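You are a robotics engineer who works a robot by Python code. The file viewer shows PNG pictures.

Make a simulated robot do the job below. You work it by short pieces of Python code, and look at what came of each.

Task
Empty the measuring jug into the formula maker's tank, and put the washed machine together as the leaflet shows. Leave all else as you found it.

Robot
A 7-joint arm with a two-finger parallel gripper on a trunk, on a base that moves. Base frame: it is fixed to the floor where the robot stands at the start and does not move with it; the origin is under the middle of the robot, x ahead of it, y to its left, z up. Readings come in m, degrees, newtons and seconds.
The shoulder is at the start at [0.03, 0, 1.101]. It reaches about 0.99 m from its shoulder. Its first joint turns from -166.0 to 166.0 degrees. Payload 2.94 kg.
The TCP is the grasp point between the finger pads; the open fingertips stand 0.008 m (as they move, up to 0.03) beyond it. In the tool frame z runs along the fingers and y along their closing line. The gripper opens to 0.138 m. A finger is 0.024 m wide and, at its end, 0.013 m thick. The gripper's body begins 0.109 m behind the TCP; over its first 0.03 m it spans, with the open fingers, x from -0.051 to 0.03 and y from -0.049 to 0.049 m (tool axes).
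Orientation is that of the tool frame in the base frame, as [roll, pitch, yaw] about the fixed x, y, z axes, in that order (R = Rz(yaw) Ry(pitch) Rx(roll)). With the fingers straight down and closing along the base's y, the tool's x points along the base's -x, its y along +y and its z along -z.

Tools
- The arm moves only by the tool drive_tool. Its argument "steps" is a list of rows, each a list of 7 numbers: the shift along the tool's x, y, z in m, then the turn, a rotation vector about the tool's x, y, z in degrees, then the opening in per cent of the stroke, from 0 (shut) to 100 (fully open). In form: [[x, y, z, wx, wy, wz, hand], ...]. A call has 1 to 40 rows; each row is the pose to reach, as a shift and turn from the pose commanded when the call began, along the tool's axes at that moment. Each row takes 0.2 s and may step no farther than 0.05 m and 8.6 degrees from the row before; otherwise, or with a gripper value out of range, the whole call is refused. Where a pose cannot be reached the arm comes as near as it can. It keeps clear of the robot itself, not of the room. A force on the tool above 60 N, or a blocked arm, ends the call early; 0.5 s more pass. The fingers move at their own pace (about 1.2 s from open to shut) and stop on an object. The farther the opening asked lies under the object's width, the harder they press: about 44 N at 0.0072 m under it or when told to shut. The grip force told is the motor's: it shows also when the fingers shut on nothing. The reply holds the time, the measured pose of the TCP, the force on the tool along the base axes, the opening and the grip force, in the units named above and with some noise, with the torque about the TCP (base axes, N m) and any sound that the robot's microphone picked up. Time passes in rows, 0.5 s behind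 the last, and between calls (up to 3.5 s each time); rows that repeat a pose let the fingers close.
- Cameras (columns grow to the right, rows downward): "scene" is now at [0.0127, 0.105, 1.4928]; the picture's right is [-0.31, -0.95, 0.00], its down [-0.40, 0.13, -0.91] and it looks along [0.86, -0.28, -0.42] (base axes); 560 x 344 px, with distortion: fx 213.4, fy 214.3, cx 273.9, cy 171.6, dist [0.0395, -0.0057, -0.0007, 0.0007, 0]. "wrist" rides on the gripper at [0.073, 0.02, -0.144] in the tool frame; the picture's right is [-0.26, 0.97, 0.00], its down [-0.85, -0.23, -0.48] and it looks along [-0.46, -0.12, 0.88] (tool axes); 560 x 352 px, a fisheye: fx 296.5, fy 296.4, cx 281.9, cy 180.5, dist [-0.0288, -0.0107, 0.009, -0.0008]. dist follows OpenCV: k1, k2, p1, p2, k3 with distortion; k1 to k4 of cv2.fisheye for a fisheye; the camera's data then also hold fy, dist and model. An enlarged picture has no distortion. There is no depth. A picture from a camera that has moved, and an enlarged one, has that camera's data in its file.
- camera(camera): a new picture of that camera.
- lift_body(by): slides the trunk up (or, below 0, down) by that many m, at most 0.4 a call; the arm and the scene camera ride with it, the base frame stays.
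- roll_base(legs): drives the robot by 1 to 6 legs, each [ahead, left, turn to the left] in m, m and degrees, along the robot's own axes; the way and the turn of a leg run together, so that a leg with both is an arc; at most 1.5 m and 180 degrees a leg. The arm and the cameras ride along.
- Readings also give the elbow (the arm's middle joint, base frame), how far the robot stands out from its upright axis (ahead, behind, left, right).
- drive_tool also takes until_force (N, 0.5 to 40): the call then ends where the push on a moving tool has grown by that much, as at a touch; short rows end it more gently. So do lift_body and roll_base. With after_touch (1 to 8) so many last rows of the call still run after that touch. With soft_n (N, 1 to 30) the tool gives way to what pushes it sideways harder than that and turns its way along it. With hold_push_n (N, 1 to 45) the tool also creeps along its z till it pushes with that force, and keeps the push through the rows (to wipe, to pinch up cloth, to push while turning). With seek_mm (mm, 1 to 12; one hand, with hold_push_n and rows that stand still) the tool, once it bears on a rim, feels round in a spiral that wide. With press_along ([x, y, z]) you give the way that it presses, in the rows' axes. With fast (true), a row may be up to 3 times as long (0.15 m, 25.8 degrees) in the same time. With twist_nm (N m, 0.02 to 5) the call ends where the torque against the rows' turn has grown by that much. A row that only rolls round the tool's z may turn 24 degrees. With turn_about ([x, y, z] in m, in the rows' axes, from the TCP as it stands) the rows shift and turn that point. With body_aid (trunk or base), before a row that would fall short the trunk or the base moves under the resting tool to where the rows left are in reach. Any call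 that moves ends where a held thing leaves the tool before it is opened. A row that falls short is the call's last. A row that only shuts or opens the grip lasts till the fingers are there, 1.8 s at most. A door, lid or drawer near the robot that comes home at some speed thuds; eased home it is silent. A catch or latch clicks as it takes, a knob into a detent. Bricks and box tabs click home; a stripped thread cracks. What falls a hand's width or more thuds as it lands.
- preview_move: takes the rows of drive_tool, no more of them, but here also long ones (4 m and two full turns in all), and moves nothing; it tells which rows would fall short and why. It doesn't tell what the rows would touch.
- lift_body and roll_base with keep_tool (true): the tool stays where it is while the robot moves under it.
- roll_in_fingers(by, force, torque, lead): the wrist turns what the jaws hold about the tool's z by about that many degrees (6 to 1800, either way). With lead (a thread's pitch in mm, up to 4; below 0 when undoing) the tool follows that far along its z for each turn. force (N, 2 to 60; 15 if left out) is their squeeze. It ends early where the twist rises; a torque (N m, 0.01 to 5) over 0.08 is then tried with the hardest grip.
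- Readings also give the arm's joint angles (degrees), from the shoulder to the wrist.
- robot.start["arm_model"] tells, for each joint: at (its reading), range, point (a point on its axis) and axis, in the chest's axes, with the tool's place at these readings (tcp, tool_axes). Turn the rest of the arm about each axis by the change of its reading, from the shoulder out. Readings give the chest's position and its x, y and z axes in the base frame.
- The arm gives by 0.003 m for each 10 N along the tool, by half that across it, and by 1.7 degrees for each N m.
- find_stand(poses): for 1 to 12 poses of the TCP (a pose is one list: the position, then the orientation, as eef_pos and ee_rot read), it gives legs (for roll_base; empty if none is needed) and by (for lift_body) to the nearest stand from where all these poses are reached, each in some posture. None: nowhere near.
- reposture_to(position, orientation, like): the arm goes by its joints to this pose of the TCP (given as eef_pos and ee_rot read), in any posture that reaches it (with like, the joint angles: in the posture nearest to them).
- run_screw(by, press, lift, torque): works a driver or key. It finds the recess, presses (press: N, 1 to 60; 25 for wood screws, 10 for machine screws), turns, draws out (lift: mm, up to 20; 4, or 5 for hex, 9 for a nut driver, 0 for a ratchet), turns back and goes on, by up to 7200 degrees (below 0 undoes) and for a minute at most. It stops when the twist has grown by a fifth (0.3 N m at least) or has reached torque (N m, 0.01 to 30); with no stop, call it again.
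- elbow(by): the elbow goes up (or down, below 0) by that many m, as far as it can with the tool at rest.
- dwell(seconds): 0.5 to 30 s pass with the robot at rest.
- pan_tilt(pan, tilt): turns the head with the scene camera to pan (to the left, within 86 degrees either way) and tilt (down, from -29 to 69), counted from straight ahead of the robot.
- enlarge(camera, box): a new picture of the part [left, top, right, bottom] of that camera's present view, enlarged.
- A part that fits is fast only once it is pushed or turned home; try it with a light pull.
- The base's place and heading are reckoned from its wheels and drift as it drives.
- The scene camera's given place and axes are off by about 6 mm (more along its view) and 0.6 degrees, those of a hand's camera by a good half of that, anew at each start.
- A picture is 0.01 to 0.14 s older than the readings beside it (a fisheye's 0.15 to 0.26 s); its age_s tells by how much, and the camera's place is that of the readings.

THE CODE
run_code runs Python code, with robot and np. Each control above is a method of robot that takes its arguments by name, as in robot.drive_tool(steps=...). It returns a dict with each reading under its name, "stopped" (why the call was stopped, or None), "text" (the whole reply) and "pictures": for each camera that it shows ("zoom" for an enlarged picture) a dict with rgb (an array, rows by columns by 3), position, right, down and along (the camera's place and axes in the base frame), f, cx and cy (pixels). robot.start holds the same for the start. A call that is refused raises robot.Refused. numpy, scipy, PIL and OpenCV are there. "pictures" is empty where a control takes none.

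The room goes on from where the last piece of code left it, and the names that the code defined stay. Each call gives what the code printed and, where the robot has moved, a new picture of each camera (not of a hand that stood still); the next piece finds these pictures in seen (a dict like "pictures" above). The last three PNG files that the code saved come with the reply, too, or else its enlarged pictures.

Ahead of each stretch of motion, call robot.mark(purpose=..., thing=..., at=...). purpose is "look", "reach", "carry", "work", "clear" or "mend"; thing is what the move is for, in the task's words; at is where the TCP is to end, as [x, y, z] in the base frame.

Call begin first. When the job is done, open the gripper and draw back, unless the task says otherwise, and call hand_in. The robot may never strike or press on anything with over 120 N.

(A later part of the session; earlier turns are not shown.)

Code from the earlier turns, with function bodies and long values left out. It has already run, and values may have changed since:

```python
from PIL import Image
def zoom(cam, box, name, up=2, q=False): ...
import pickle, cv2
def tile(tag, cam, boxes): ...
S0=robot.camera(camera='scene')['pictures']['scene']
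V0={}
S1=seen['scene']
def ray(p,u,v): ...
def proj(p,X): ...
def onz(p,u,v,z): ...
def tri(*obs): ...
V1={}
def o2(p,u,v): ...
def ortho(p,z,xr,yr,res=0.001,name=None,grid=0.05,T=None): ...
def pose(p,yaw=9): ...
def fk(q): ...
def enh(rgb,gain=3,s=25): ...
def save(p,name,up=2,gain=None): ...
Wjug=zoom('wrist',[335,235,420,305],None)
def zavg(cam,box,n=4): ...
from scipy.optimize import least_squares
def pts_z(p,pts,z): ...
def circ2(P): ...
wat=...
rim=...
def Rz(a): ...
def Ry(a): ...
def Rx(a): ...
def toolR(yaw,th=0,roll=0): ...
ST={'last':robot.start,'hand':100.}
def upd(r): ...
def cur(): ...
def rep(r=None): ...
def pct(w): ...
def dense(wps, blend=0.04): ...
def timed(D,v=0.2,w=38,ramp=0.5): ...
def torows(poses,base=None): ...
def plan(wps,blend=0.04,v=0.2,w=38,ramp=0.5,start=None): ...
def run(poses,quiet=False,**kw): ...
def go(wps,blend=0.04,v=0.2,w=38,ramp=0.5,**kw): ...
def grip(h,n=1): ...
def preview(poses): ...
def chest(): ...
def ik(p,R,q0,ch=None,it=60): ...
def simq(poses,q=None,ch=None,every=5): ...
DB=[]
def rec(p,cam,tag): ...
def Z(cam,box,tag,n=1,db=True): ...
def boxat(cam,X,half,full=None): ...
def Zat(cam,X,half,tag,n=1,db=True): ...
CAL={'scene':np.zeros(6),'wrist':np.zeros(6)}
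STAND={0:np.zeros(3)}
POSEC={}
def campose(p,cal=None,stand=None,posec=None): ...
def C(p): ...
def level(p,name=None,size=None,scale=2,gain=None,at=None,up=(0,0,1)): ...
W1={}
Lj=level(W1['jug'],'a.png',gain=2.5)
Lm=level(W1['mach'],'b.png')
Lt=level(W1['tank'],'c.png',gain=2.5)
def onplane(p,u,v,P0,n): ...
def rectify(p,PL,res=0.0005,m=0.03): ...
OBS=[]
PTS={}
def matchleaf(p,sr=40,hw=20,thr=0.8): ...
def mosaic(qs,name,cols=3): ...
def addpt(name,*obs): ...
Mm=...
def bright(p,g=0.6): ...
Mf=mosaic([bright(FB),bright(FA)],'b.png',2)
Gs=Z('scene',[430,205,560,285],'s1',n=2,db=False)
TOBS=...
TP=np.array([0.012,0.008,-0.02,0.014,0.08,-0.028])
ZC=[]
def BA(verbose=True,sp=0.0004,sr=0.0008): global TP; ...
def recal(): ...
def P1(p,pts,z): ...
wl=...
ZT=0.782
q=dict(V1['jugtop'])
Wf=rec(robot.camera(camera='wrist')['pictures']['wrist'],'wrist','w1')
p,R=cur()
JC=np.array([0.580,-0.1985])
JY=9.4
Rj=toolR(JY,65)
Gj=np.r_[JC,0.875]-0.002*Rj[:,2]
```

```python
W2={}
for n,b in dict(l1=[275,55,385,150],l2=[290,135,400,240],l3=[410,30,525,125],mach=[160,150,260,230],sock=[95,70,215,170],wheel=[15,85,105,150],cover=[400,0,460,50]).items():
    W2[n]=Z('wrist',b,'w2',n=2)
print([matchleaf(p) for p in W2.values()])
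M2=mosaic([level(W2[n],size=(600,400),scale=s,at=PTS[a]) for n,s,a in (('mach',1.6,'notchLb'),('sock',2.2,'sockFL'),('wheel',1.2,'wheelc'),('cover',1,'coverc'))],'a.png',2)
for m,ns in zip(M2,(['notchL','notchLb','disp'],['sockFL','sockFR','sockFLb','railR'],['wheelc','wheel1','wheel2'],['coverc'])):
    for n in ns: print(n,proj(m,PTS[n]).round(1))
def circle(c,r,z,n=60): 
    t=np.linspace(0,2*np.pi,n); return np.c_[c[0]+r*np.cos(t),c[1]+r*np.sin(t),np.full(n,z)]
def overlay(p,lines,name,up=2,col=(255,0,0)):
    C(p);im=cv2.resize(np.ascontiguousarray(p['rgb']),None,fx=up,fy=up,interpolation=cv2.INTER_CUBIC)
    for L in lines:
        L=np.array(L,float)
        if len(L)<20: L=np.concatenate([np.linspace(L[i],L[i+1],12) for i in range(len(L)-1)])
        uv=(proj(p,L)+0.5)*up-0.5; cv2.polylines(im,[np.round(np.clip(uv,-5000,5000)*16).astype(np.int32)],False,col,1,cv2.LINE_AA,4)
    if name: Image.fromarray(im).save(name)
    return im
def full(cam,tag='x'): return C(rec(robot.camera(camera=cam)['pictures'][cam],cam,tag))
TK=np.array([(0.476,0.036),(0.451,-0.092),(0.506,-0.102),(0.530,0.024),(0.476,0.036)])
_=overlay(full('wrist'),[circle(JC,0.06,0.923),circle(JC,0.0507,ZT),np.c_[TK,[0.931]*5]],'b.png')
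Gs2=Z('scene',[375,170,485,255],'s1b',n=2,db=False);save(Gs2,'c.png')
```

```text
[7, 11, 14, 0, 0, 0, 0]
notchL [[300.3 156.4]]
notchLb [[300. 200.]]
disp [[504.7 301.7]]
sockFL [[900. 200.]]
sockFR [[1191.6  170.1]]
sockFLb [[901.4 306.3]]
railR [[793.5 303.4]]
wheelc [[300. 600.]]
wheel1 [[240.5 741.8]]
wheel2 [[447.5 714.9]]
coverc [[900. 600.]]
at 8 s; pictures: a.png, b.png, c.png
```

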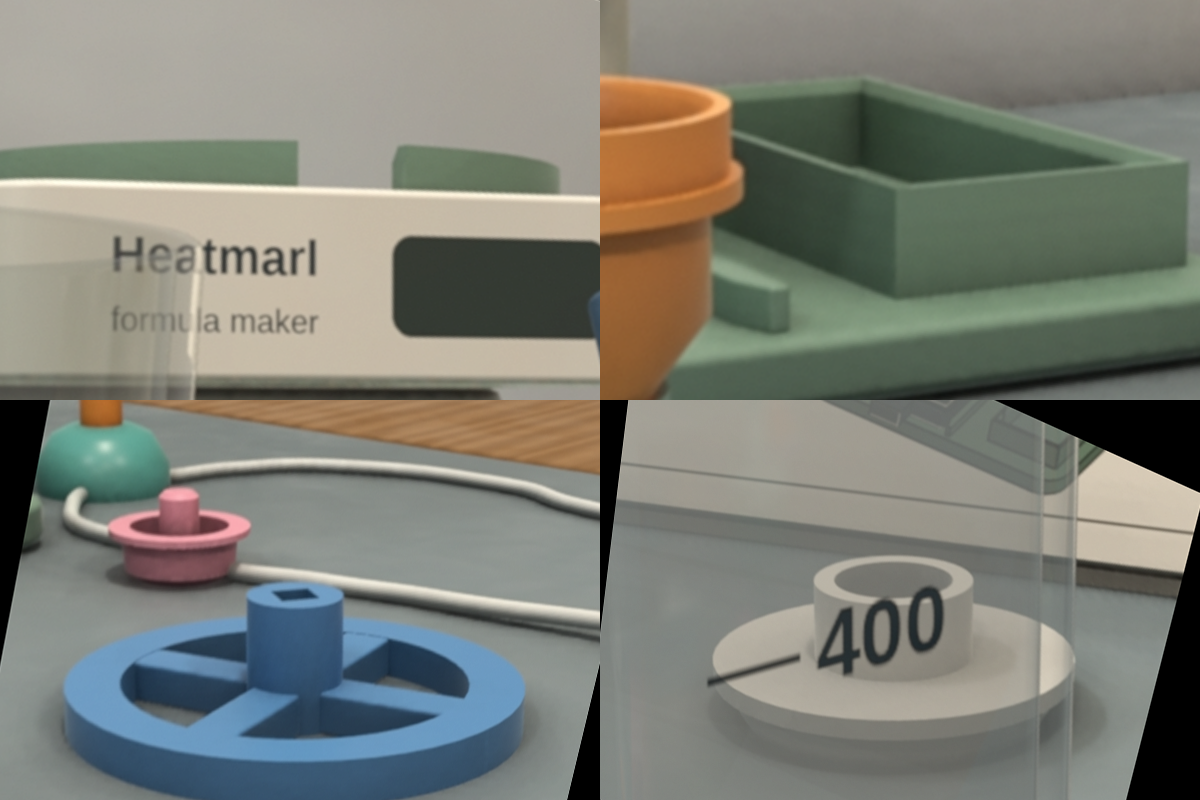

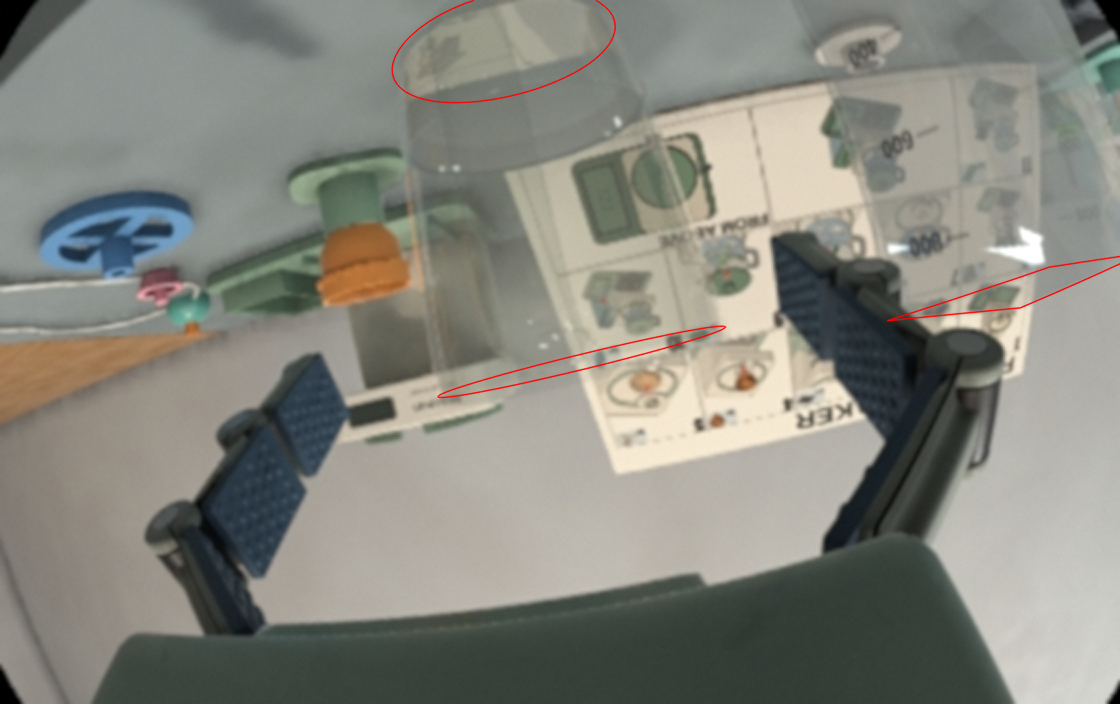

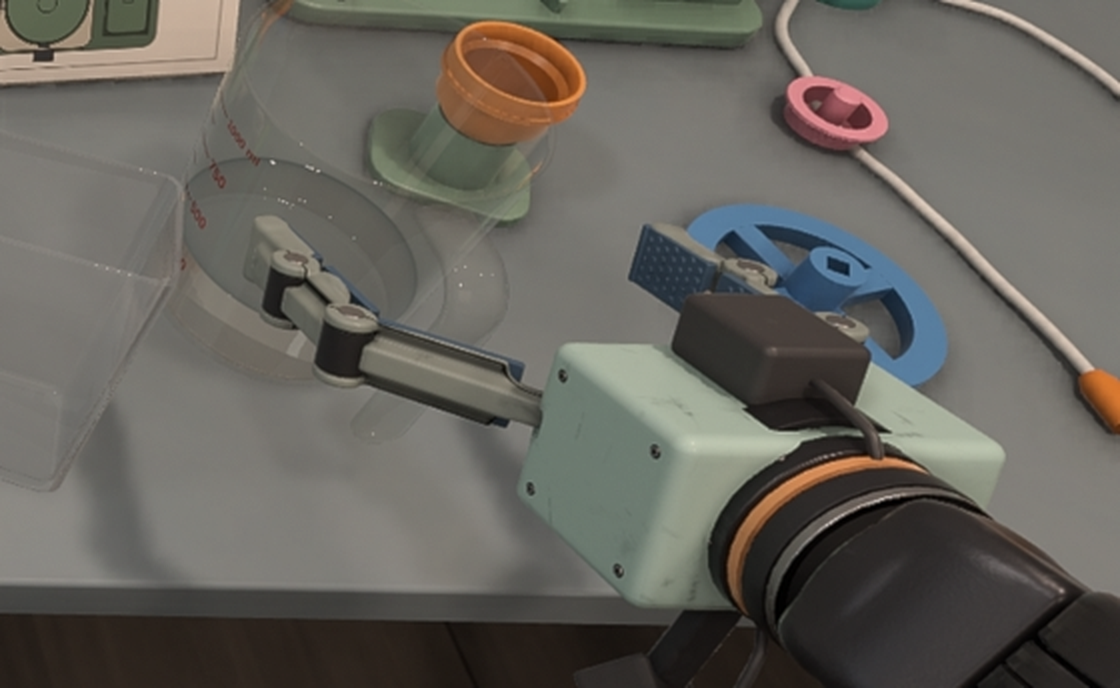

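```python
for n,m,u,v in (('notchL',0,298,141.5),('sockFL',1,896,186),('sockFR',1,1187,160),('sockFLb',1,896,297),('railR',1,789,290),('wheelc',2,295,595),('wheel1',2,243,737),('wheel2',2,441,713),('coverc',3,893,579)):
    addpt(n,(M2[m],u,v))
TOBS+= [(*o2(Gs2,293,258),'piv',-1,1),(*o2(Gs2,752,268),'piv',-1,-1),(*o2(Gs2,644,224),'tip',-1,-1),(*o2(Gs2,629,277),'tip',1,-1)]
BA();recal()
for z in (0.82,0.824,0.828):
    print(z,[circ2(pts_z(p,q,z)) for p,q in wat],circ2(P1(Lj,wl,z)))
Gc=Z('scene',[415,215,485,280],'s1b',n=2,db=False);save(bright(Gc),'a.png')
```

```text
notchL [ 0.7875 -0.3142  0.96  ] [0.001]
sockFL [ 0.806  -0.4106  0.8203] [0.001]
sockFR [ 0.8123 -0.4774  0.8203] [0.0009]
sockFLb [ 0.8068 -0.4113  0.7987] [0.0009]
railR [ 0.7883 -0.3821  0.8059] [0.001]
wheelc [ 0.6193 -0.4449  0.8111] [0.0012]
wheel1 [ 0.5981 -0.4122  0.791 ] [0.0005]
wheel2 [ 0.5807 -0.454   0.7918] [0.0012]
coverc [ 0.5997 -0.0022  0.8021] [0.0015]
scene [1.8561 1.8606 7.0947] [ 0.5053 -0.5632 -0.5087] sd [1.5819 1.6235 1.3531] [0.1317 0.0877 0.0722]
wrist [3.9241 3.7153 0.1565] [0.0987 0.3005 0.1124] sd [0.2902 0.7058 0.7762] [0.133  0.0816 0.0626]
tp [ 0.0116  0.0063 -0.0267  0.0126  0.0824 -0.0292] tool res mrad [1.3 2.3 2.8 2.4 2.9 4.5 8.1 5.9 0.9 1.2 1.3 1.  1.3 0.8 1.1]
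s0 rms mrad 0.22 [ 0.08  0.07 -0.12] [0.039 0.    0.003]
s1 rms mrad 0.24 [ 0.07 -0.13  0.2 ] [-0.049 -0.039  0.012]
w0 rms mrad 0.47 [0.34 0.13 0.12] [-0.01  -0.052  0.021]
w1 rms mrad 0.41 [-0.49 -0.07  0.07] [ 0.048  0.007 -0.011]
w2 rms mrad 0.29 [-0.1  -0.06 -0.28] [-0.03   0.033 -0.015]
code21:60: RuntimeWarning: Mean of empty slice.
  for t in tags: print(t,'rms mrad %.2f'%(1000*np.sqrt((r1[T==ti[t]]**2).sum(1).mean())),(pc[t][:3]*1000).round(2),np.degrees(pc[t][3:]).round(3))
numpy/_core/_methods.py:144: RuntimeWarning: invalid value encountered in scalar divide
  ret = ret.dtype.type(ret / rcount)
s1b rms mrad nan [-0.05  0.04 -0.09] [0.013 0.017 0.001]
stands {0: array([0., 0., 0.])}
wheelc [ 0.6188 -0.4443  0.8118] [1.6 0.8 0.9] [0.5 0.5 2.  0.4 0.5]
wheel1 [ 0.597  -0.412   0.7919] [1.6 0.8 1. ] [0.5 0.6 0.3 2.1 1.5]
wheel2 [ 0.5808 -0.4538  0.7921] [1.5 0.9 1. ] [0.8 0.7 0.5 0.3 0.4]
coverc [ 0.5977 -0.0033  0.8036] [1.4 0.9 0.9] [0.1 0.2 0.5 0.2]
sockFL [ 0.8045 -0.4101  0.8211] [2.  0.9 1.1] [0.4 0.6 0.6 0.3]
sockFR [ 0.8114 -0.4769  0.8209] [2.1 1.1 1.2] [0.4 0.6 0.3 0.3]
sockFLb [ 0.8058 -0.4108  0.7993] [2.1 0.9 1.2] [0.4 0.7 0.2 0.3]
notchL [ 0.7856 -0.3139  0.9605] [1.6 0.6 0.9] [0.3 0.4 0.2 0.1]
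notchLb [ 0.7866 -0.3141  0.9525] [1.9 0.7 1. ] [0.4 0.2 0.2]
disp [ 0.7838 -0.3518  0.9342] [1.9 0.8 1. ] [0.1 0.  0.1]
railR [ 0.7872 -0.3819  0.8067] [2.  0.9 1.1] [0.3 0.5 0.4 0.2]
railL [ 0.7763 -0.2704  0.8067] [2.  0.8 1.3] [0.3 0.4 0.2]
0.82 [array([ 0.5804, -0.2003,  0.0503,  0.0009]), array([ 0.5802, -0.2007,  0.0502,  0.0007]), array([ 0.5819, -0.1967,  0.051 ,  0.0003])] [ 0.5835 -0.1975  0.0509  0.0003]
0.824 [array([ 0.5771, -0.1985,  0.05  ,  0.0009]), array([ 0.5766, -0.1985,  0.0499,  0.0007]), array([ 0.5773, -0.1974,  0.0505,  0.0003])] [ 0.5775 -0.1981  0.0501  0.0003]
0.828 [array([ 0.5737, -0.1967,  0.0497,  0.0009]), array([ 0.573 , -0.1963,  0.0495,  0.0007]), array([ 0.5728, -0.1981,  0.05  ,  0.0003])] [ 0.5715 -0.1988  0.0493  0.0002]
at 8 s; pictures: a.png
```

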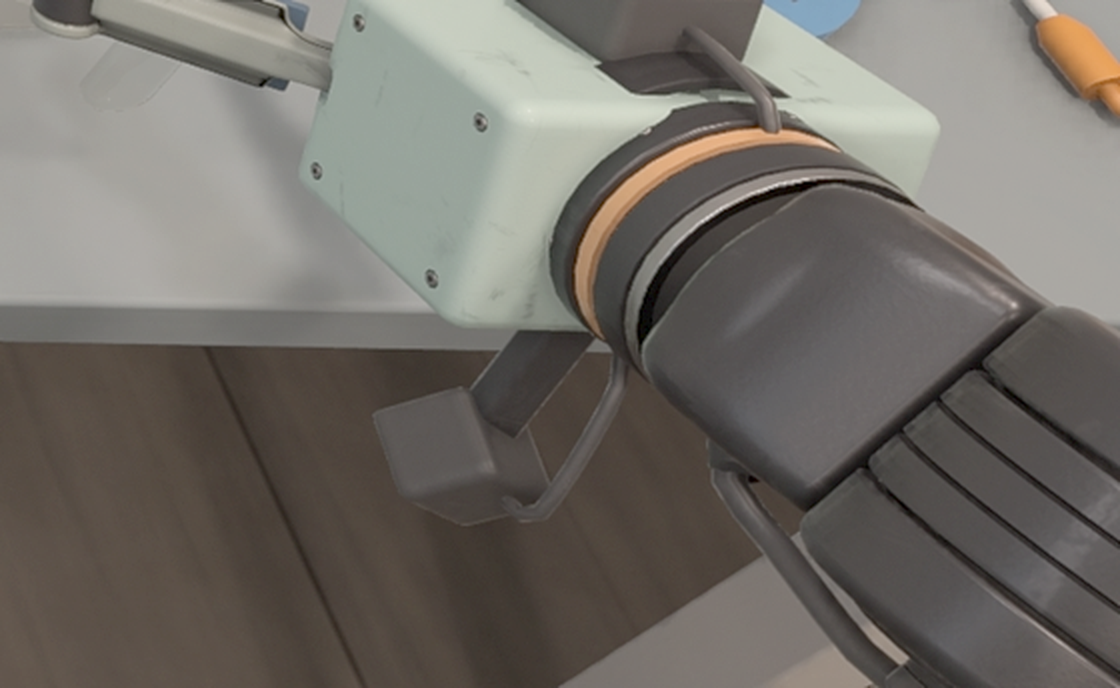

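```python
ZT=0.785;JC=np.array([0.577,-0.198])
print(pts_z(V1['tank'],[(195,522),(690,674)],ZT),P1(Lt,[(325,628),(975,802)],ZT))
TK=pts_z(V1['tank'],[(305,172),(885,338),(890,162),(352,18),(305,172)],0.934);print(TK,TK[:4].mean(0))
Gj=np.r_[JC,0.878]-0.002*Rj[:,2]
r=go([(Gj,Rj)],v=0.08)
if np.linalg.norm(r['contact_force'])<3:
    r=grip(pct(0.103))
```

```text
[[ 0.473   0.0353  0.785 ]
 [ 0.4499 -0.0928  0.785 ]] [[ 0.472   0.032   0.785 ]
 [ 0.5036 -0.1037  0.785 ]]
[[ 0.4728  0.0356  0.934 ]
 [ 0.4475 -0.0919  0.934 ]
 [ 0.5018 -0.1014  0.934 ]
 [ 0.526   0.0231  0.934 ]
 [ 0.4728  0.0356  0.934 ]] [ 0.487  -0.0337  0.934 ]
clock 9.7 | stopped None | eef_pos [0.5762, -0.1961, 0.8776] | ee_rot [-179.7, 65.0, -170.4] | contact_force [0.4, -0.4, -0.4] | wrist_torque [0.02, 0.01, -0.02] | opening 0.1378 | finger_force 0.1 | joint angles [-85.7, -83.3, -112.6, 122.9, 4.9, -17.8, -94.0] | elbow [0.0327, -0.3613, 1.1296] | robot x, y, heading [-0.0022, -0.0023, 0.0] | chest position [-0.0001, -0.0005, 1.1019]
    joints allow a turn about the tool's z of [270.0, -160.0]
clock 10.7 | stopped None | eef_pos [0.5761, -0.1963, 0.8781] | ee_rot [179.6, 65.1, -171.1] | contact_force [0.3, 0.0, -0.4] | wrist_torque [0.05, 0.0, -0.01] | opening 0.1145 | finger_force 44.3 | joint angles [-85.6, -83.2, -112.6, 122.8, 5.1, -17.6, -93.8] | elbow [0.0327, -0.3613, 1.1296] | robot x, y, heading [-0.0022, -0.0023, 0.0] | chest position [-0.0002, -0.0005, 1.1019]
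    mean force [0.01, -0.53, 0.39]
    joints allow a turn about the tool's z of [270.0, -160.0]
at 11 s; pictures: scene, wrist
```

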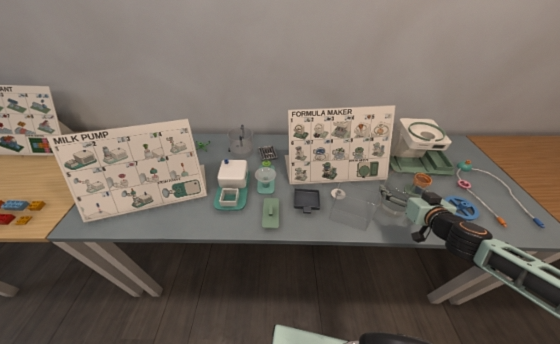

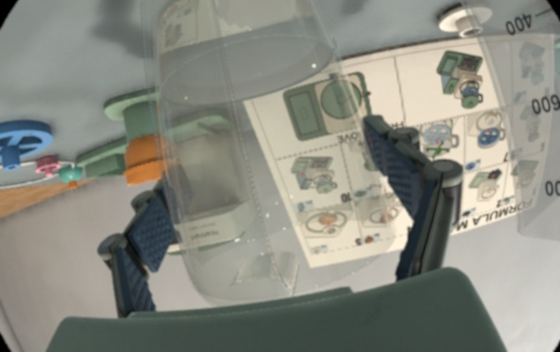

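```python
def hold(o,Ro):
    p,R=cur(); return (R.T@(np.array(o,float)-p), R.T@Ro)
def tcpfor(H,o,Ro):
    R=Ro@H[1].T; return np.array(o,float)-R@H[0], R
def objnow(H):
    p,R=cur(); return p+R@H[0], R@H[1]
JO=np.array([0.577,-0.197,ZT]);HJ=hold(JO,Rz(9.2));GJ=cur()
TIP=np.array([0.072,0,0.141]);TC=np.array([0.487,-0.0345,0.934]);TY=79.0;TA=Rz(TY)[:,0]
def pourpose(phi,s,h):
    Ro=Rz(TY)@Ry(phi); return tcpfor(HJ,TC+s*TA+[0,0,h]-Ro@TIP,Ro)
jugpts=np.concatenate([circle((0,0),0.0507+0.0093*z/0.141,z,40) for z in np.linspace(0,0.141,20)]+[np.linspace([0.058,0,0.11],TIP,10)])
def boxpts(lo,hi,n=6):
    g=np.stack(np.meshgrid(*[np.linspace(a,b,n) for a,b in zip(lo,hi)],indexing='ij'),-1).reshape(-1,3)
    return g[((g==lo)|(g==hi)).any(1)]
def tipz(w): return 0.0065+np.sqrt(0.11**2-max(w/2+0.013-0.016,0)**2)-0.088
def handpts(w,n=6):
    t=tipz(w);L=[boxpts([-.03,-.049,-.185],[.03,.049,-.109],n),boxpts([-.051,-.02,-.175],[-.03,.02,-.132],n),boxpts([.06,.005,-.175],[.105,.043,-.137],n),boxpts([.03,0,-.18],[.07,.03,-.16],n)]
    for s in (1,-1):
        L+=[boxpts([-.012,w/2,t-.03],[.012,w/2+.014,t],n)*[1,s,1],boxpts([-.014,w/2,t-.045],[.014,w/2+.022,t-.028],n)*[1,s,1],boxpts([-.014,w/2,t-.085],[.014,w/2+.026,t-.045],n)*[1,s,1]]
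    L+=[circle((0,0),0.04,z,16) for z in np.linspace(-.185,-.31,8)]
    return np.concatenate(L)
def sdbox(P,c,R,half):
    q=np.abs((P-c)@R)-half; return np.linalg.norm(np.maximum(q,0),axis=1)+np.minimum(q.max(1),0)
from scipy.interpolate import PchipInterpolator as Pch
PP_=Pch([0,30,55,66,90,110],[[-0.075,0.065],[-0.05,0.05],[-0.03,0.028],[-0.025,0.02],[-0.022,0.012],[-0.02,0.012]])
pp=lambda f:pourpose(f,*PP_(f))
pl=plan([tcpfor(HJ,JO+[0,0,0.04],Rz(9.2)),tcpfor(HJ,[0.52,-0.21,0.85],Rz(45)),pp(5),pp(30),pp(50)],blend=0.04,v=0.12,w=26,ramp=0.7)
allp=pl+[pp(f)+(ST['hand'],) for f in range(55,111,5)]
for p,R,h in allp[::2]:
    o,Ro=p+R@HJ[0],R@HJ[1];J=o+jugpts@Ro.T;Hn=p+handpts(0.1145)@R.T
    print(p.round(3),'jug-tank %.3f hand-tank %.3f low %.3f'%(sdbox(J,TC-[0,0,.075],Rz(TY),[.066,.028,.075]).min(),sdbox(Hn,TC-[0,0,.075],Rz(TY),[.066,.028,.075]).min(),min(J[:,2].min(),Hn[:,2].min())))
print(len(pl));_=preview(allp);_=simq(allp)
```

```text
[ 0.576 -0.196  0.881] jug-tank 0.059 hand-tank 0.019 low 0.788
[ 0.575 -0.197  0.908] jug-tank 0.060 hand-tank 0.020 low 0.815
[ 0.559 -0.2    0.925] jug-tank 0.055 hand-tank 0.027 low 0.832
[ 0.543 -0.204  0.932] jug-tank 0.051 hand-tank 0.036 low 0.839
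[ 0.527 -0.207  0.939] jug-tank 0.050 hand-tank 0.039 low 0.846
[ 0.51  -0.205  0.945] jug-tank 0.045 hand-tank 0.049 low 0.851
[ 0.492 -0.197  0.949] jug-tank 0.037 hand-tank 0.055 low 0.854
[ 0.475 -0.188  0.952] jug-tank 0.031 hand-tank 0.064 low 0.856
[ 0.46  -0.178  0.959] jug-tank 0.026 hand-tank 0.072 low 0.859
[ 0.459 -0.173  0.968] jug-tank 0.026 hand-tank 0.072 low 0.864
[ 0.46  -0.168  0.977] jug-tank 0.025 hand-tank 0.071 low 0.871
[ 0.462 -0.16   0.984] jug-tank 0.022 hand-tank 0.068 low 0.879
[ 0.463 -0.152  0.989] jug-tank 0.019 hand-tank 0.066 low 0.888
[ 0.464 -0.149  0.991] jug-tank 0.019 hand-tank 0.065 low 0.892
[ 0.466 -0.138  0.997] jug-tank 0.016 hand-tank 0.063 low 0.906
[ 0.468 -0.127  1.004] jug-tank 0.018 hand-tank 0.064 low 0.924
[ 0.47  -0.116  1.011] jug-tank 0.014 hand-tank 0.067 low 0.944
[ 0.473 -0.103  1.019] jug-tank 0.012 hand-tank 0.073 low 0.946
[ 0.476 -0.089  1.026] jug-tank 0.012 hand-tank 0.079 low 0.946
[ 0.479 -0.074  1.031] jug-tank 0.012 hand-tank 0.083 low 0.946
27
every row is in reach
0 [ 0.576 -0.196  0.881] [ -86.  -83. -112.  123.    6.  -18.  -94.] err 0.0000 elb [ 0.03 -0.36  1.13]
5 [ 0.551 -0.202  0.929] [ -82.  -73. -111.  117.   13.   10. -101.] err 0.0000 elb [ 0.01 -0.35  1.2 ]
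10 [ 0.51  -0.205  0.945] [ -86.  -70. -115.  100.    6.   47. -103.] err 0.0000 elb [ 0.04 -0.35  1.21]
15 [ 0.466 -0.183  0.955] [ -94.  -69. -115.   89.   -2.   72. -107.] err 0.0000 elb [ 0.08 -0.34  1.22]
20 [ 0.46  -0.168  0.977] [ -98.  -52. -115.   96.  -11.   67.  -98.] err 0.0000 elb [ 0.1  -0.28  1.31]
25 [ 0.464 -0.15   0.991] [-106.  -37. -117.  102.  -19.   62.  -85.] err 0.0000 elb [ 0.12 -0.21  1.38]
30 [ 0.468 -0.127  1.004] [-122.  -28. -122.  105.  -32.   64.  -67.] err 0.0000 elb [ 0.15 -0.14  1.41]
35 [ 0.474 -0.096  1.023] [-145.  -30. -128.  103.  -50.   81.  -44.] err 0.0000 elb [ 0.21 -0.09  1.4 ]
38 [ 0.479 -0.074  1.031] [-157.  -37. -129.   99.  -60.   96.  -34.] err 0.0000 elb [ 0.26 -0.07  1.37]
at 11 s; pictures: scene, wrist
```

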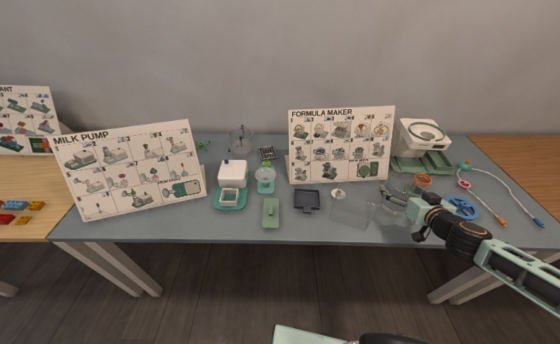

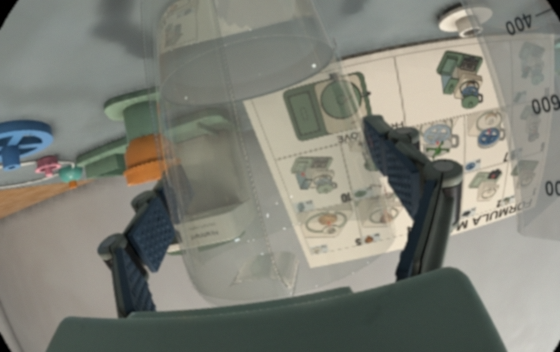

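```python
Wg=full('wrist')
robot.mark(purpose='carry', thing='measuring jug', at=pp(35)[0].round(3).tolist())
r=go([tcpfor(HJ,JO+[0,0,0.04],Rz(9.2)),tcpfor(HJ,[0.52,-0.21,0.85],Rz(45)),pp(5),pp(20),pp(35)],blend=0.04,v=0.12,w=26,ramp=0.7)
def juglines():
    o,Ro=objnow(HJ); return [o+circle((0,0),0.06,0.141)@Ro.T,o+circle((0,0),0.0507,0)@Ro.T,o+np.array([[0.06,0,0.141],TIP])@Ro.T,TK]
z=Zat('scene',[0.47,-0.12,0.96],65,'x',n=3,db=False);z['rgb']=enh(z['rgb'],2);_=overlay(z,juglines(),'a.png')
_=overlay(full('wrist'),juglines(),'b.png')
```

```text
clock 16.0 | stopped None | eef_pos [0.4588, -0.1672, 0.9828] | ee_rot [179.7, 30.3, -101.2] | contact_force [0.3, -0.2, -4.9] | wrist_torque [0.11, 0.01, -0.03] | opening 0.1145 | finger_force 44.6 | joint angles [-98.2, -48.8, -112.3, 98.1, -15.7, 66.2, -92.7] | elbow [0.101, -0.2727, 1.3291] | robot x, y, heading [-0.0022, -0.0023, 0.0] | chest position [-0.0006, -0.0005, 1.0994]
    joints allow a turn about the tool's z of [280.0, -110.0]
at 16 s; pictures: scene, wrist, a.png, b.png
```

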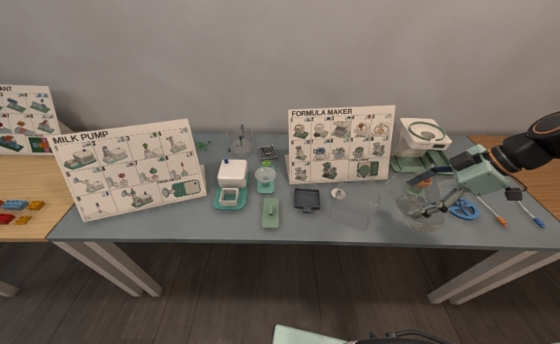

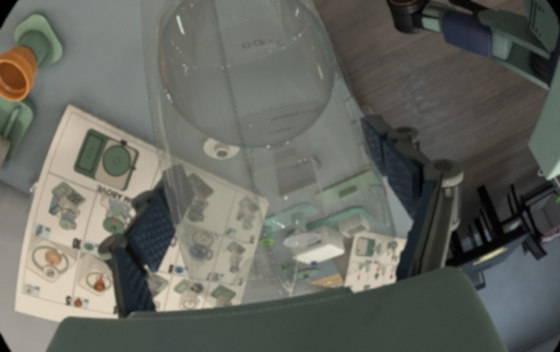

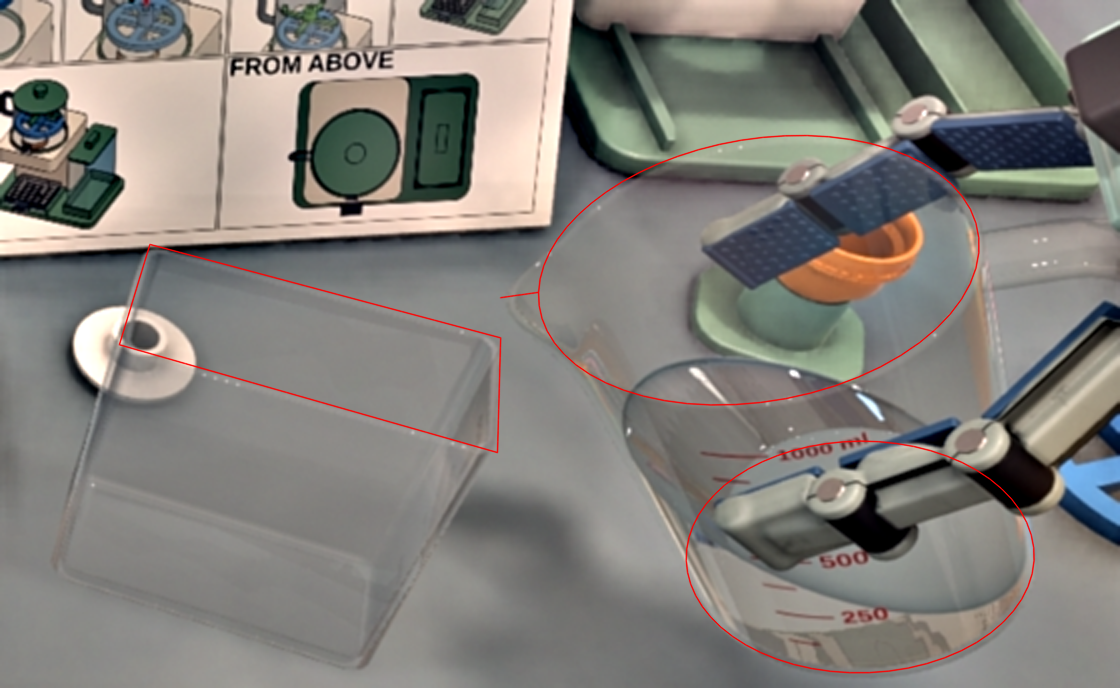

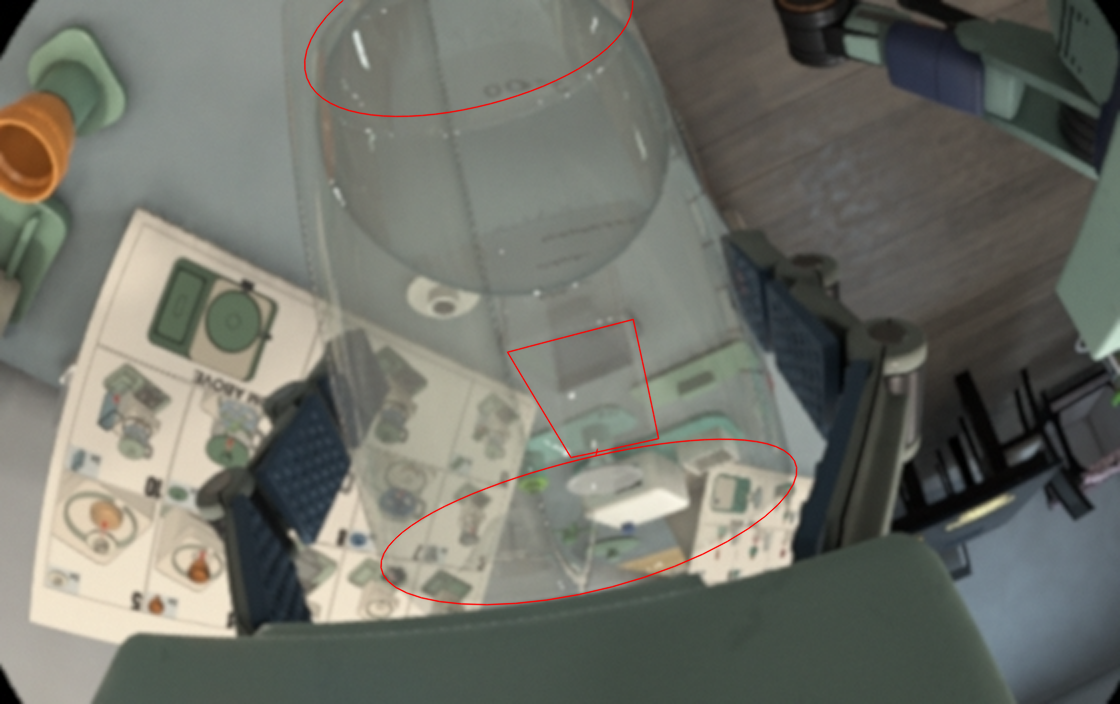

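```python
W3=[Z('wrist',b,'w3',n=2) for b in ([50,105,150,200],[15,175,115,315])]
print([matchleaf(p) for p in W3])
W3f=Z('wrist',[0,5,75,110],'w3',n=2)
W3l=Z('wrist',[270,245,330,295],'w3',n=3);Ll=level(W3l,'b.png',gain=2,size=(1000,600))
robot.mark(purpose='work', thing='measuring jug', at=pp(108)[0].round(3).tolist())
ph=Pch([0,0.4,1.4,2.2,5.6,6.6,7.2],[35,39,55,63,90,104,108])(np.arange(1,37)*0.2)
r=run([pp(f)+(ST['hand'],) for f in list(ph)+[108]*4])
z=Zat('scene',[0.48,-0.06,0.94],75,'x',n=1,db=False);z['rgb']=enh(z['rgb'],2);save(z,'a.png')
```

```text
[5, 12]
clock 24.1 | stopped None | eef_pos [0.4793, -0.0749, 1.0313] | ee_rot [-179.8, -42.8, -101.2] | contact_force [-0.4, -1.0, -1.3] | wrist_torque [0.08, 0.0, 0.0] | opening 0.1145 | finger_force 44.1 | joint angles [-151.1, -39.8, -122.0, 99.3, -62.3, 98.2, -33.1] | elbow [0.2566, -0.092, 1.3641] | robot x, y, heading [-0.0022, -0.0023, 0.0] | chest position [0.0003, -0.0005, 1.1014]
    mean force [0.29, 0.08, -1.41]
    joints allow a turn about the tool's z of [210.0, -140.0]
at 24 s; pictures: scene, wrist, b.png, a.png
```

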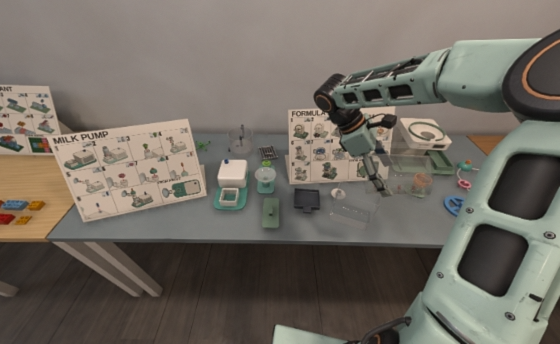

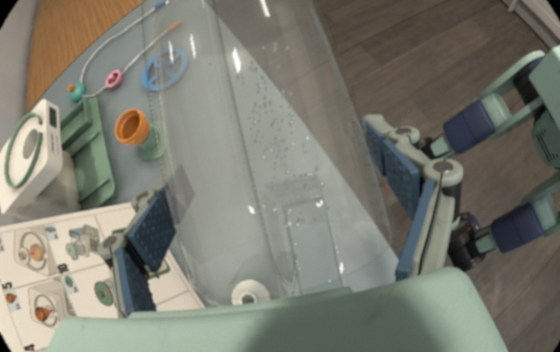

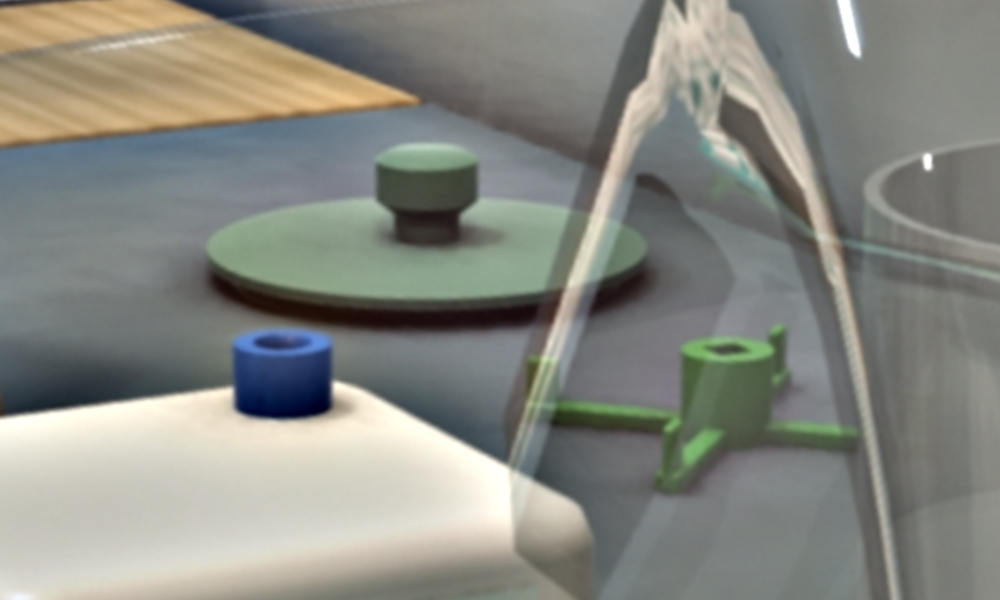

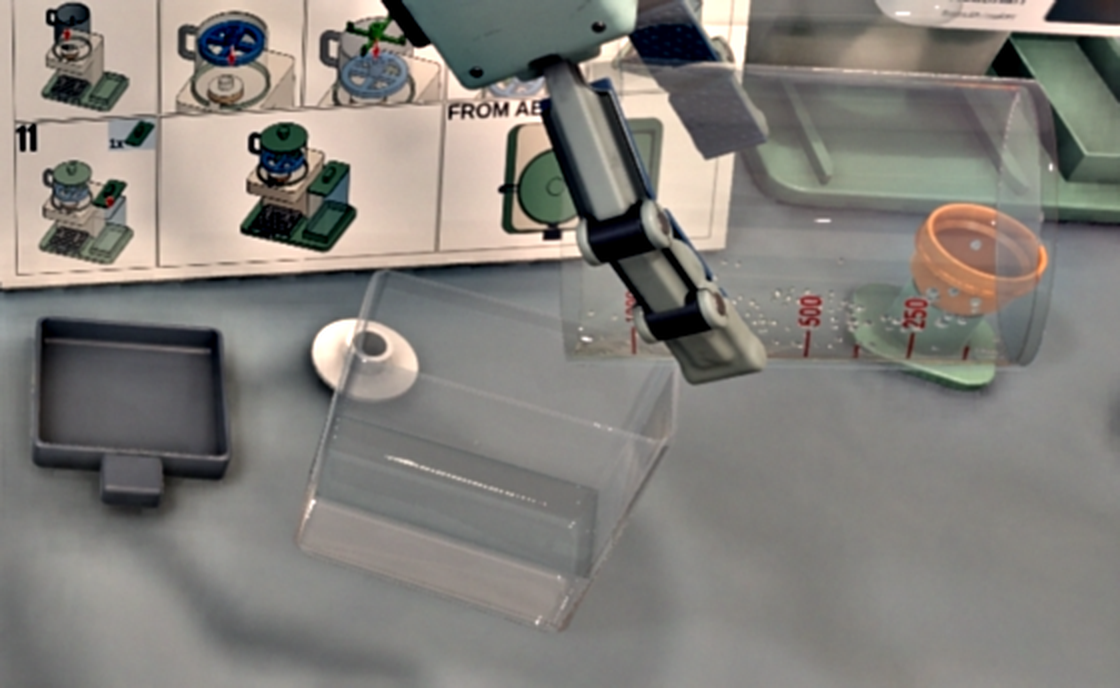

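```python
W4={n:Z('wrist',b,'w4',n=2) for n,b in dict(l1=[0,215,110,335],mach=[0,90,125,215],ring=[0,98,80,195],wheel=[135,40,195,100],funnel=[105,100,175,170],cover=[222,265,282,320],legs=[400,40,560,280]).items()}
print(matchleaf(W4['l1']))
Lm4=level(W4['mach'],'a.png',size=(1120,1000),scale=2.1)
M4=mosaic([level(W4['wheel'],size=(560,480),scale=1.2,at=PTS['wheelc']),level(W4['cover'],size=(560,480),scale=1,at=PTS['coverc']),level(W4['funnel'],size=(560,480),scale=1.0),level(W3f,size=(560,480),scale=0.9)],'b.png',2)
save(W4['legs'],'c.png')
for n in ['notchL','notchLb','disp','sockFL','sockFR','sockFLb','railR','railL']: print(n,proj(Lm4,PTS[n]).round(1))
for n in ['wheelc','wheel1','wheel2']: print(n,proj(M4[0],PTS[n]).round(1))
```

```text
12
notchL [[637.8 423.9]]
notchLb [[634.7 453.4]]
disp [[757.  477.1]]
sockFL [[832.6 730.4]]
sockFR [[965.7 640.4]]
sockFLb [[826.4 787.9]]
railR [[804.6 837.7]]
railL [[ 521.4 1039.7]]
wheelc [[280. 240.]]
wheel1 [[329.1 445.5]]
wheel2 [[473.6 328.3]]
at 24 s; pictures: a.png, b.png, c.png
```

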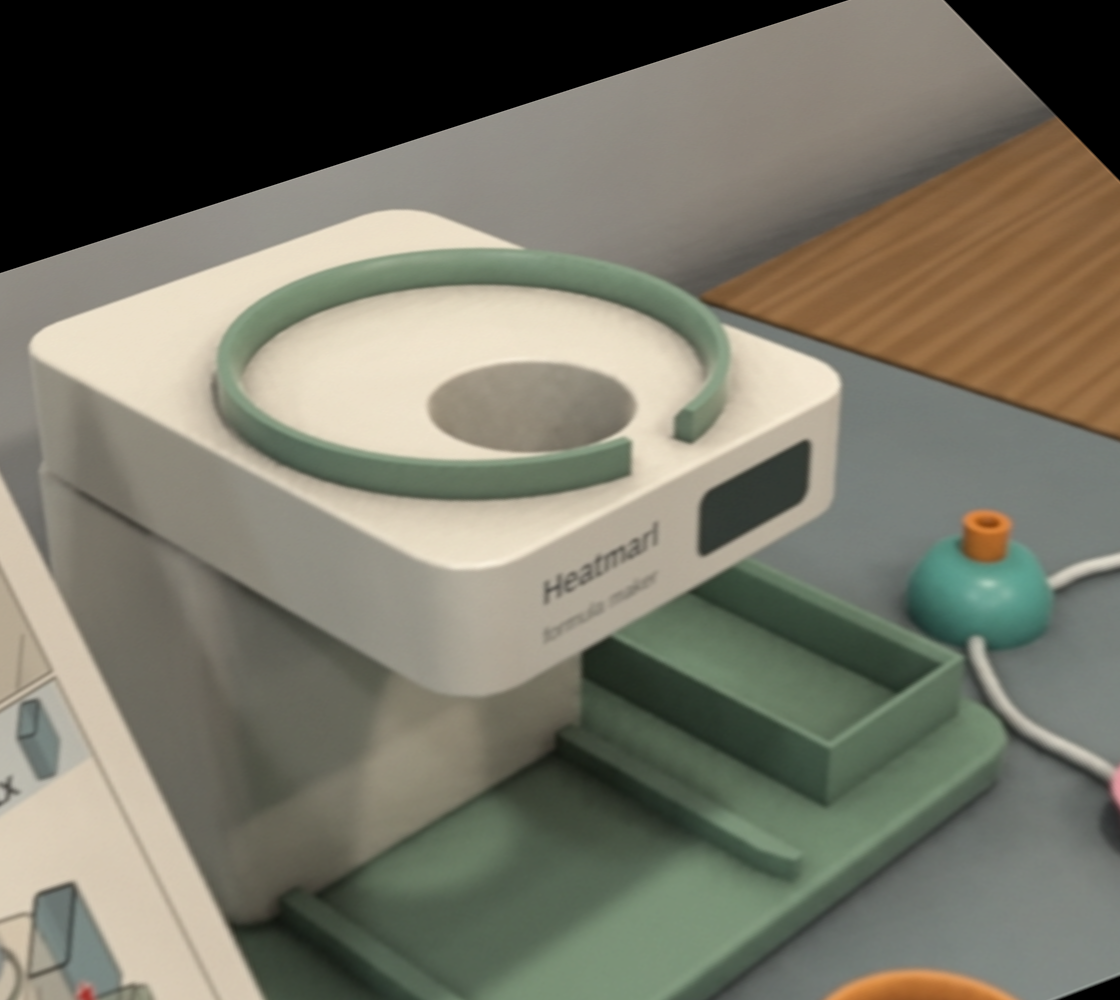

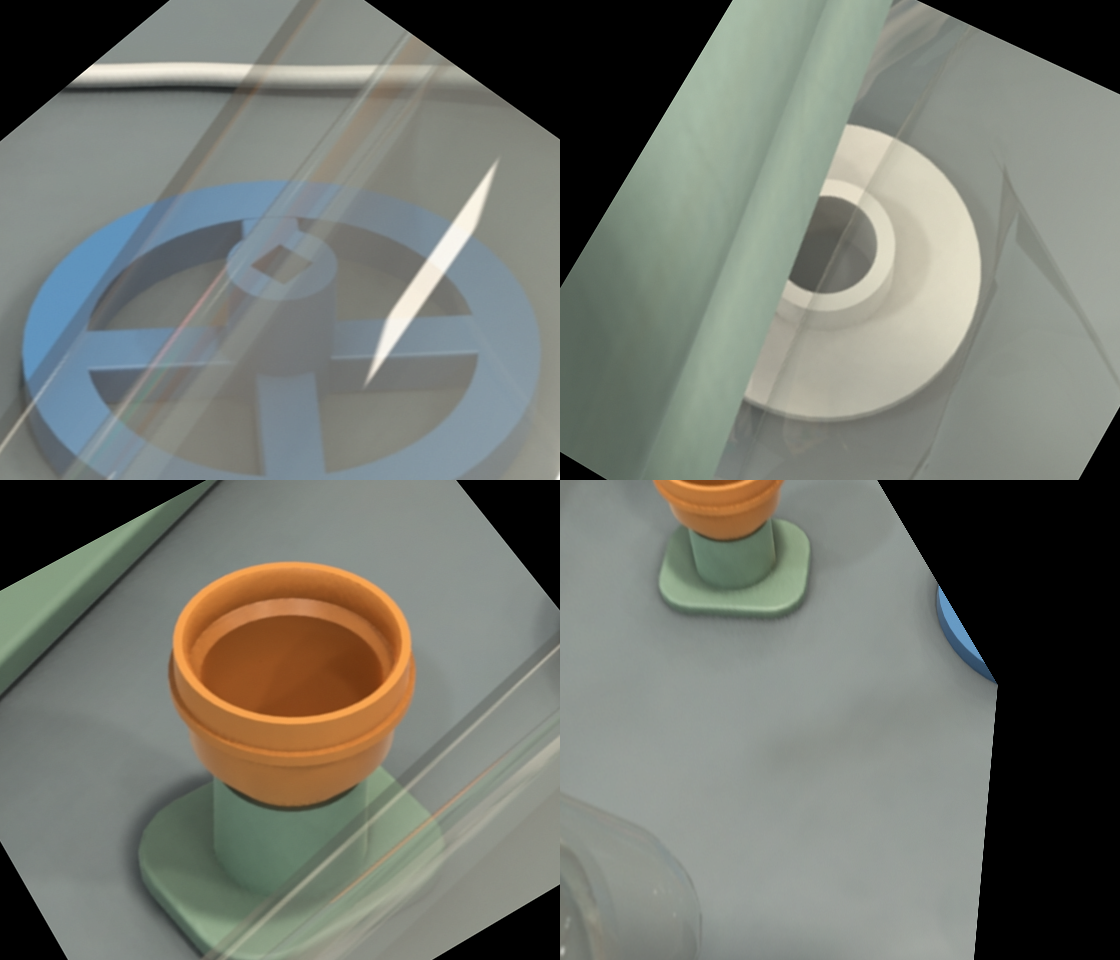

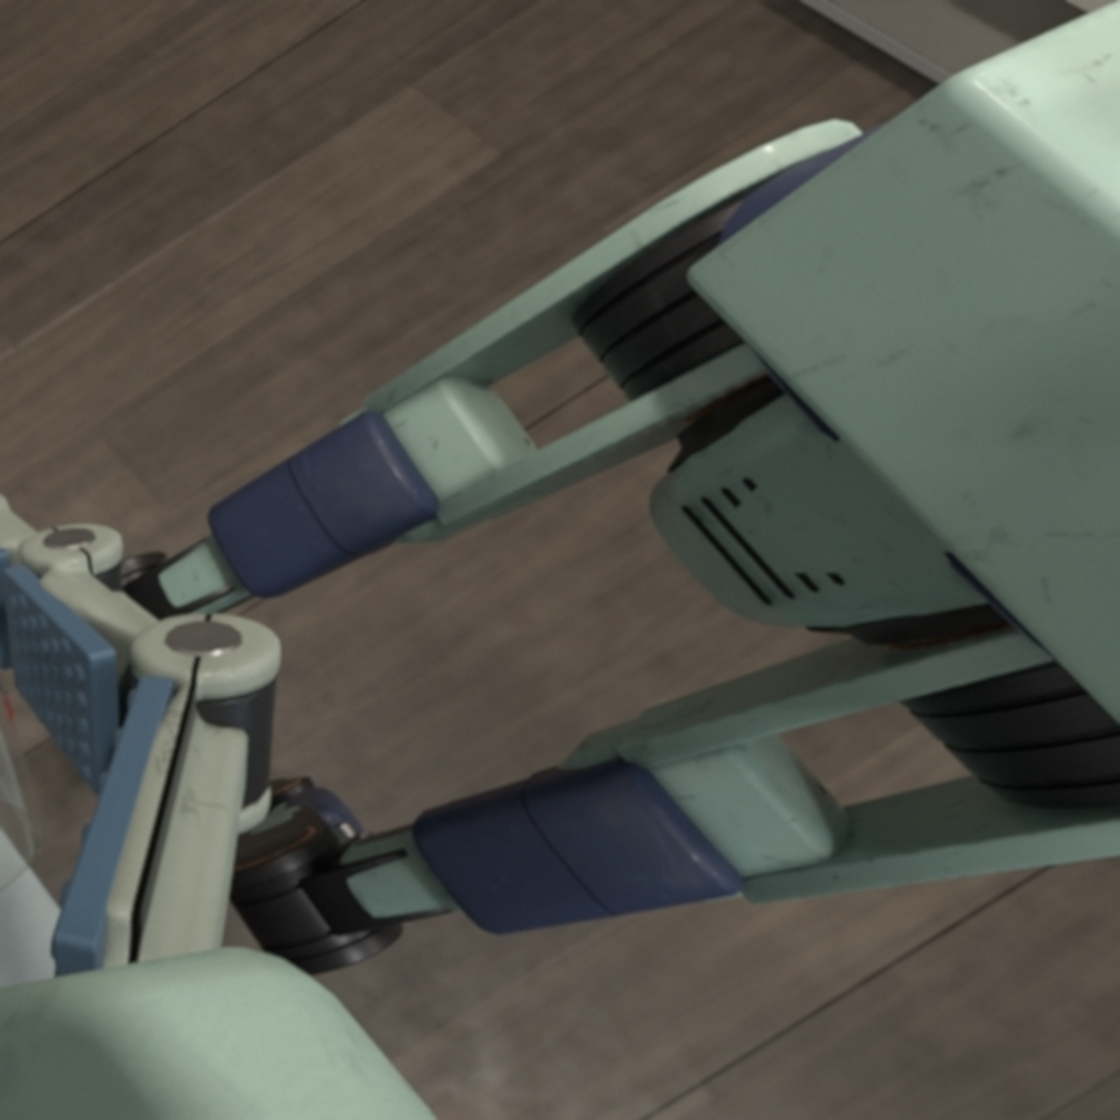

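```python
import warnings; warnings.filterwarnings('ignore')
for n,u,v in (('notchL',631,443),('notchLb',630.5,474),('disp',755,497.5),('sockFL',831,747),('sockFR',964,657),('sockFLb',827,805),('railR',803,858)): addpt(n,(Lm4,u,v))
addpt('wheelc',(M4[0],282,264));addpt('wheel1',(M4[0],326,472));addpt('wheel2',(M4[0],479,353));addpt('coverc',(M4[1],828,245))
addpt('funnelc',(Lm,453,722),(M4[2],292.5,641),o2(V1['jugtop'],901,257))
BA();recal()
```

```text
notchL [ 0.7854 -0.3134  0.9597] [0.0036]
notchLb [ 0.7867 -0.3138  0.9513] [0.0037]
disp [ 0.7833 -0.3513  0.9332] [0.0037]
sockFL [ 0.8031 -0.4091  0.8209] [0.0037]
sockFR [ 0.8098 -0.4756  0.8206] [0.004]
sockFLb [ 0.8036 -0.4096  0.7996] [0.0038]
railR [ 0.7852 -0.3805  0.8067] [0.0042]
wheelc [ 0.6182 -0.4438  0.8114] [0.004]
wheel1 [ 0.5972 -0.4112  0.7912] [0.0041]
wheel2 [ 0.5794 -0.4527  0.7923] [0.0041]
coverc [ 0.5974 -0.0029  0.8036] [0.0017]
funnelc [ 0.6744 -0.3027  0.8592] [0.0015, 0.0032, 0.0017]
scene [0.1591 0.2012 7.4327] [ 0.2649 -0.51   -0.5924] sd [1.2643 1.3414 1.1751] [0.0923 0.0767 0.0607]
wrist [ 4.3661  4.3305 -0.5227] [0.3571 0.1817 0.0283] sd [0.224  0.3301 0.449 ] [0.0546 0.0537 0.0461]
tp [ 0.0117  0.0062 -0.027   0.0124  0.0831 -0.0289] tool res mrad [ 0.9  1.2  3.   3.1  0.8  2.  10.5  8.5  1.1  1.2  1.3  0.5  0.8  0.3
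  0.7]
s0 rms mrad 0.25 [ 0.04  0.11 -0.1 ] [0.005 0.004 0.018]
s1 rms mrad 0.27 [ 0.09 -0.11  0.1 ] [-0.012 -0.015 -0.01 ]
w0 rms mrad 0.49 [0.53 0.21 0.16] [-0.002 -0.085  0.025]
w1 rms mrad 0.42 [-0.26  0.28 -0.1 ] [0.056 0.019 0.018]
w2 rms mrad 0.43 [-0.14  0.32 -1.17] [-0.04   0.057  0.019]
w3 rms mrad 0.21 [-0.03 -0.59  0.09] [-0.011 -0.01  -0.039]
w4 rms mrad 0.42 [-0.21 -0.39  0.7 ] [-0.025 -0.001  0.005]
s1b rms mrad nan [-0.02  0.01 -0.03] [ 0.004  0.006 -0.001]
stands {0: array([0., 0., 0.])}
wheelc [ 0.6178 -0.4443  0.8104] [0.8 0.7 0.7] [0.3 0.5 2.1 0.3 0.5 0.1]
wheel1 [ 0.5965 -0.4121  0.7901] [0.8 0.7 0.7] [0.3 0.5 0.2 1.9 2.1 1.2]
wheel2 [ 0.5792 -0.4535  0.7911] [0.7 0.7 0.7] [0.6 0.5 0.6 0.5 0.7 0.4]
coverc [ 0.5969 -0.0026  0.8014] [0.6 0.5 0.6] [0.1 0.2 0.5 0.4 0.3]
sockFL [ 0.8039 -0.4102  0.8187] [1.1 0.8 0.7] [0.6 0.6 0.7 0.2 0.6]
sockFR [ 0.8108 -0.4771  0.8185] [1.2 0.9 0.8] [0.4 0.6 0.3 0.3 0.5]
sockFLb [ 0.8044 -0.4107  0.7971] [1.2 0.8 0.8] [0.2 0.7 0.3 0.7 0.9]
notchL [ 0.7865 -0.3136  0.9581] [0.9 0.5 0.6] [0.2 0.7 0.3 0.6 0.6]
notchLb [ 0.7869 -0.3137  0.9499] [1.  0.6 0.6] [0.4 0.3 0.1 0.2]
disp [ 0.7832 -0.3514  0.932 ] [1.  0.7 0.6] [0.2 0.2 0.1 0.2]
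railR [ 0.7858 -0.3816  0.8044] [1.1 0.7 0.7] [0.3 0.5 0.6 0.2 0.5]
railL [ 0.7756 -0.2702  0.8041] [1.5 0.6 1. ] [0.4 0.3 0.2]
funnelc [ 0.6748 -0.3034  0.8578] [0.8 0.5 0.7] [0.3 0.5 0.6]
at 24 s; pictures: none, as the robot has not moved
```

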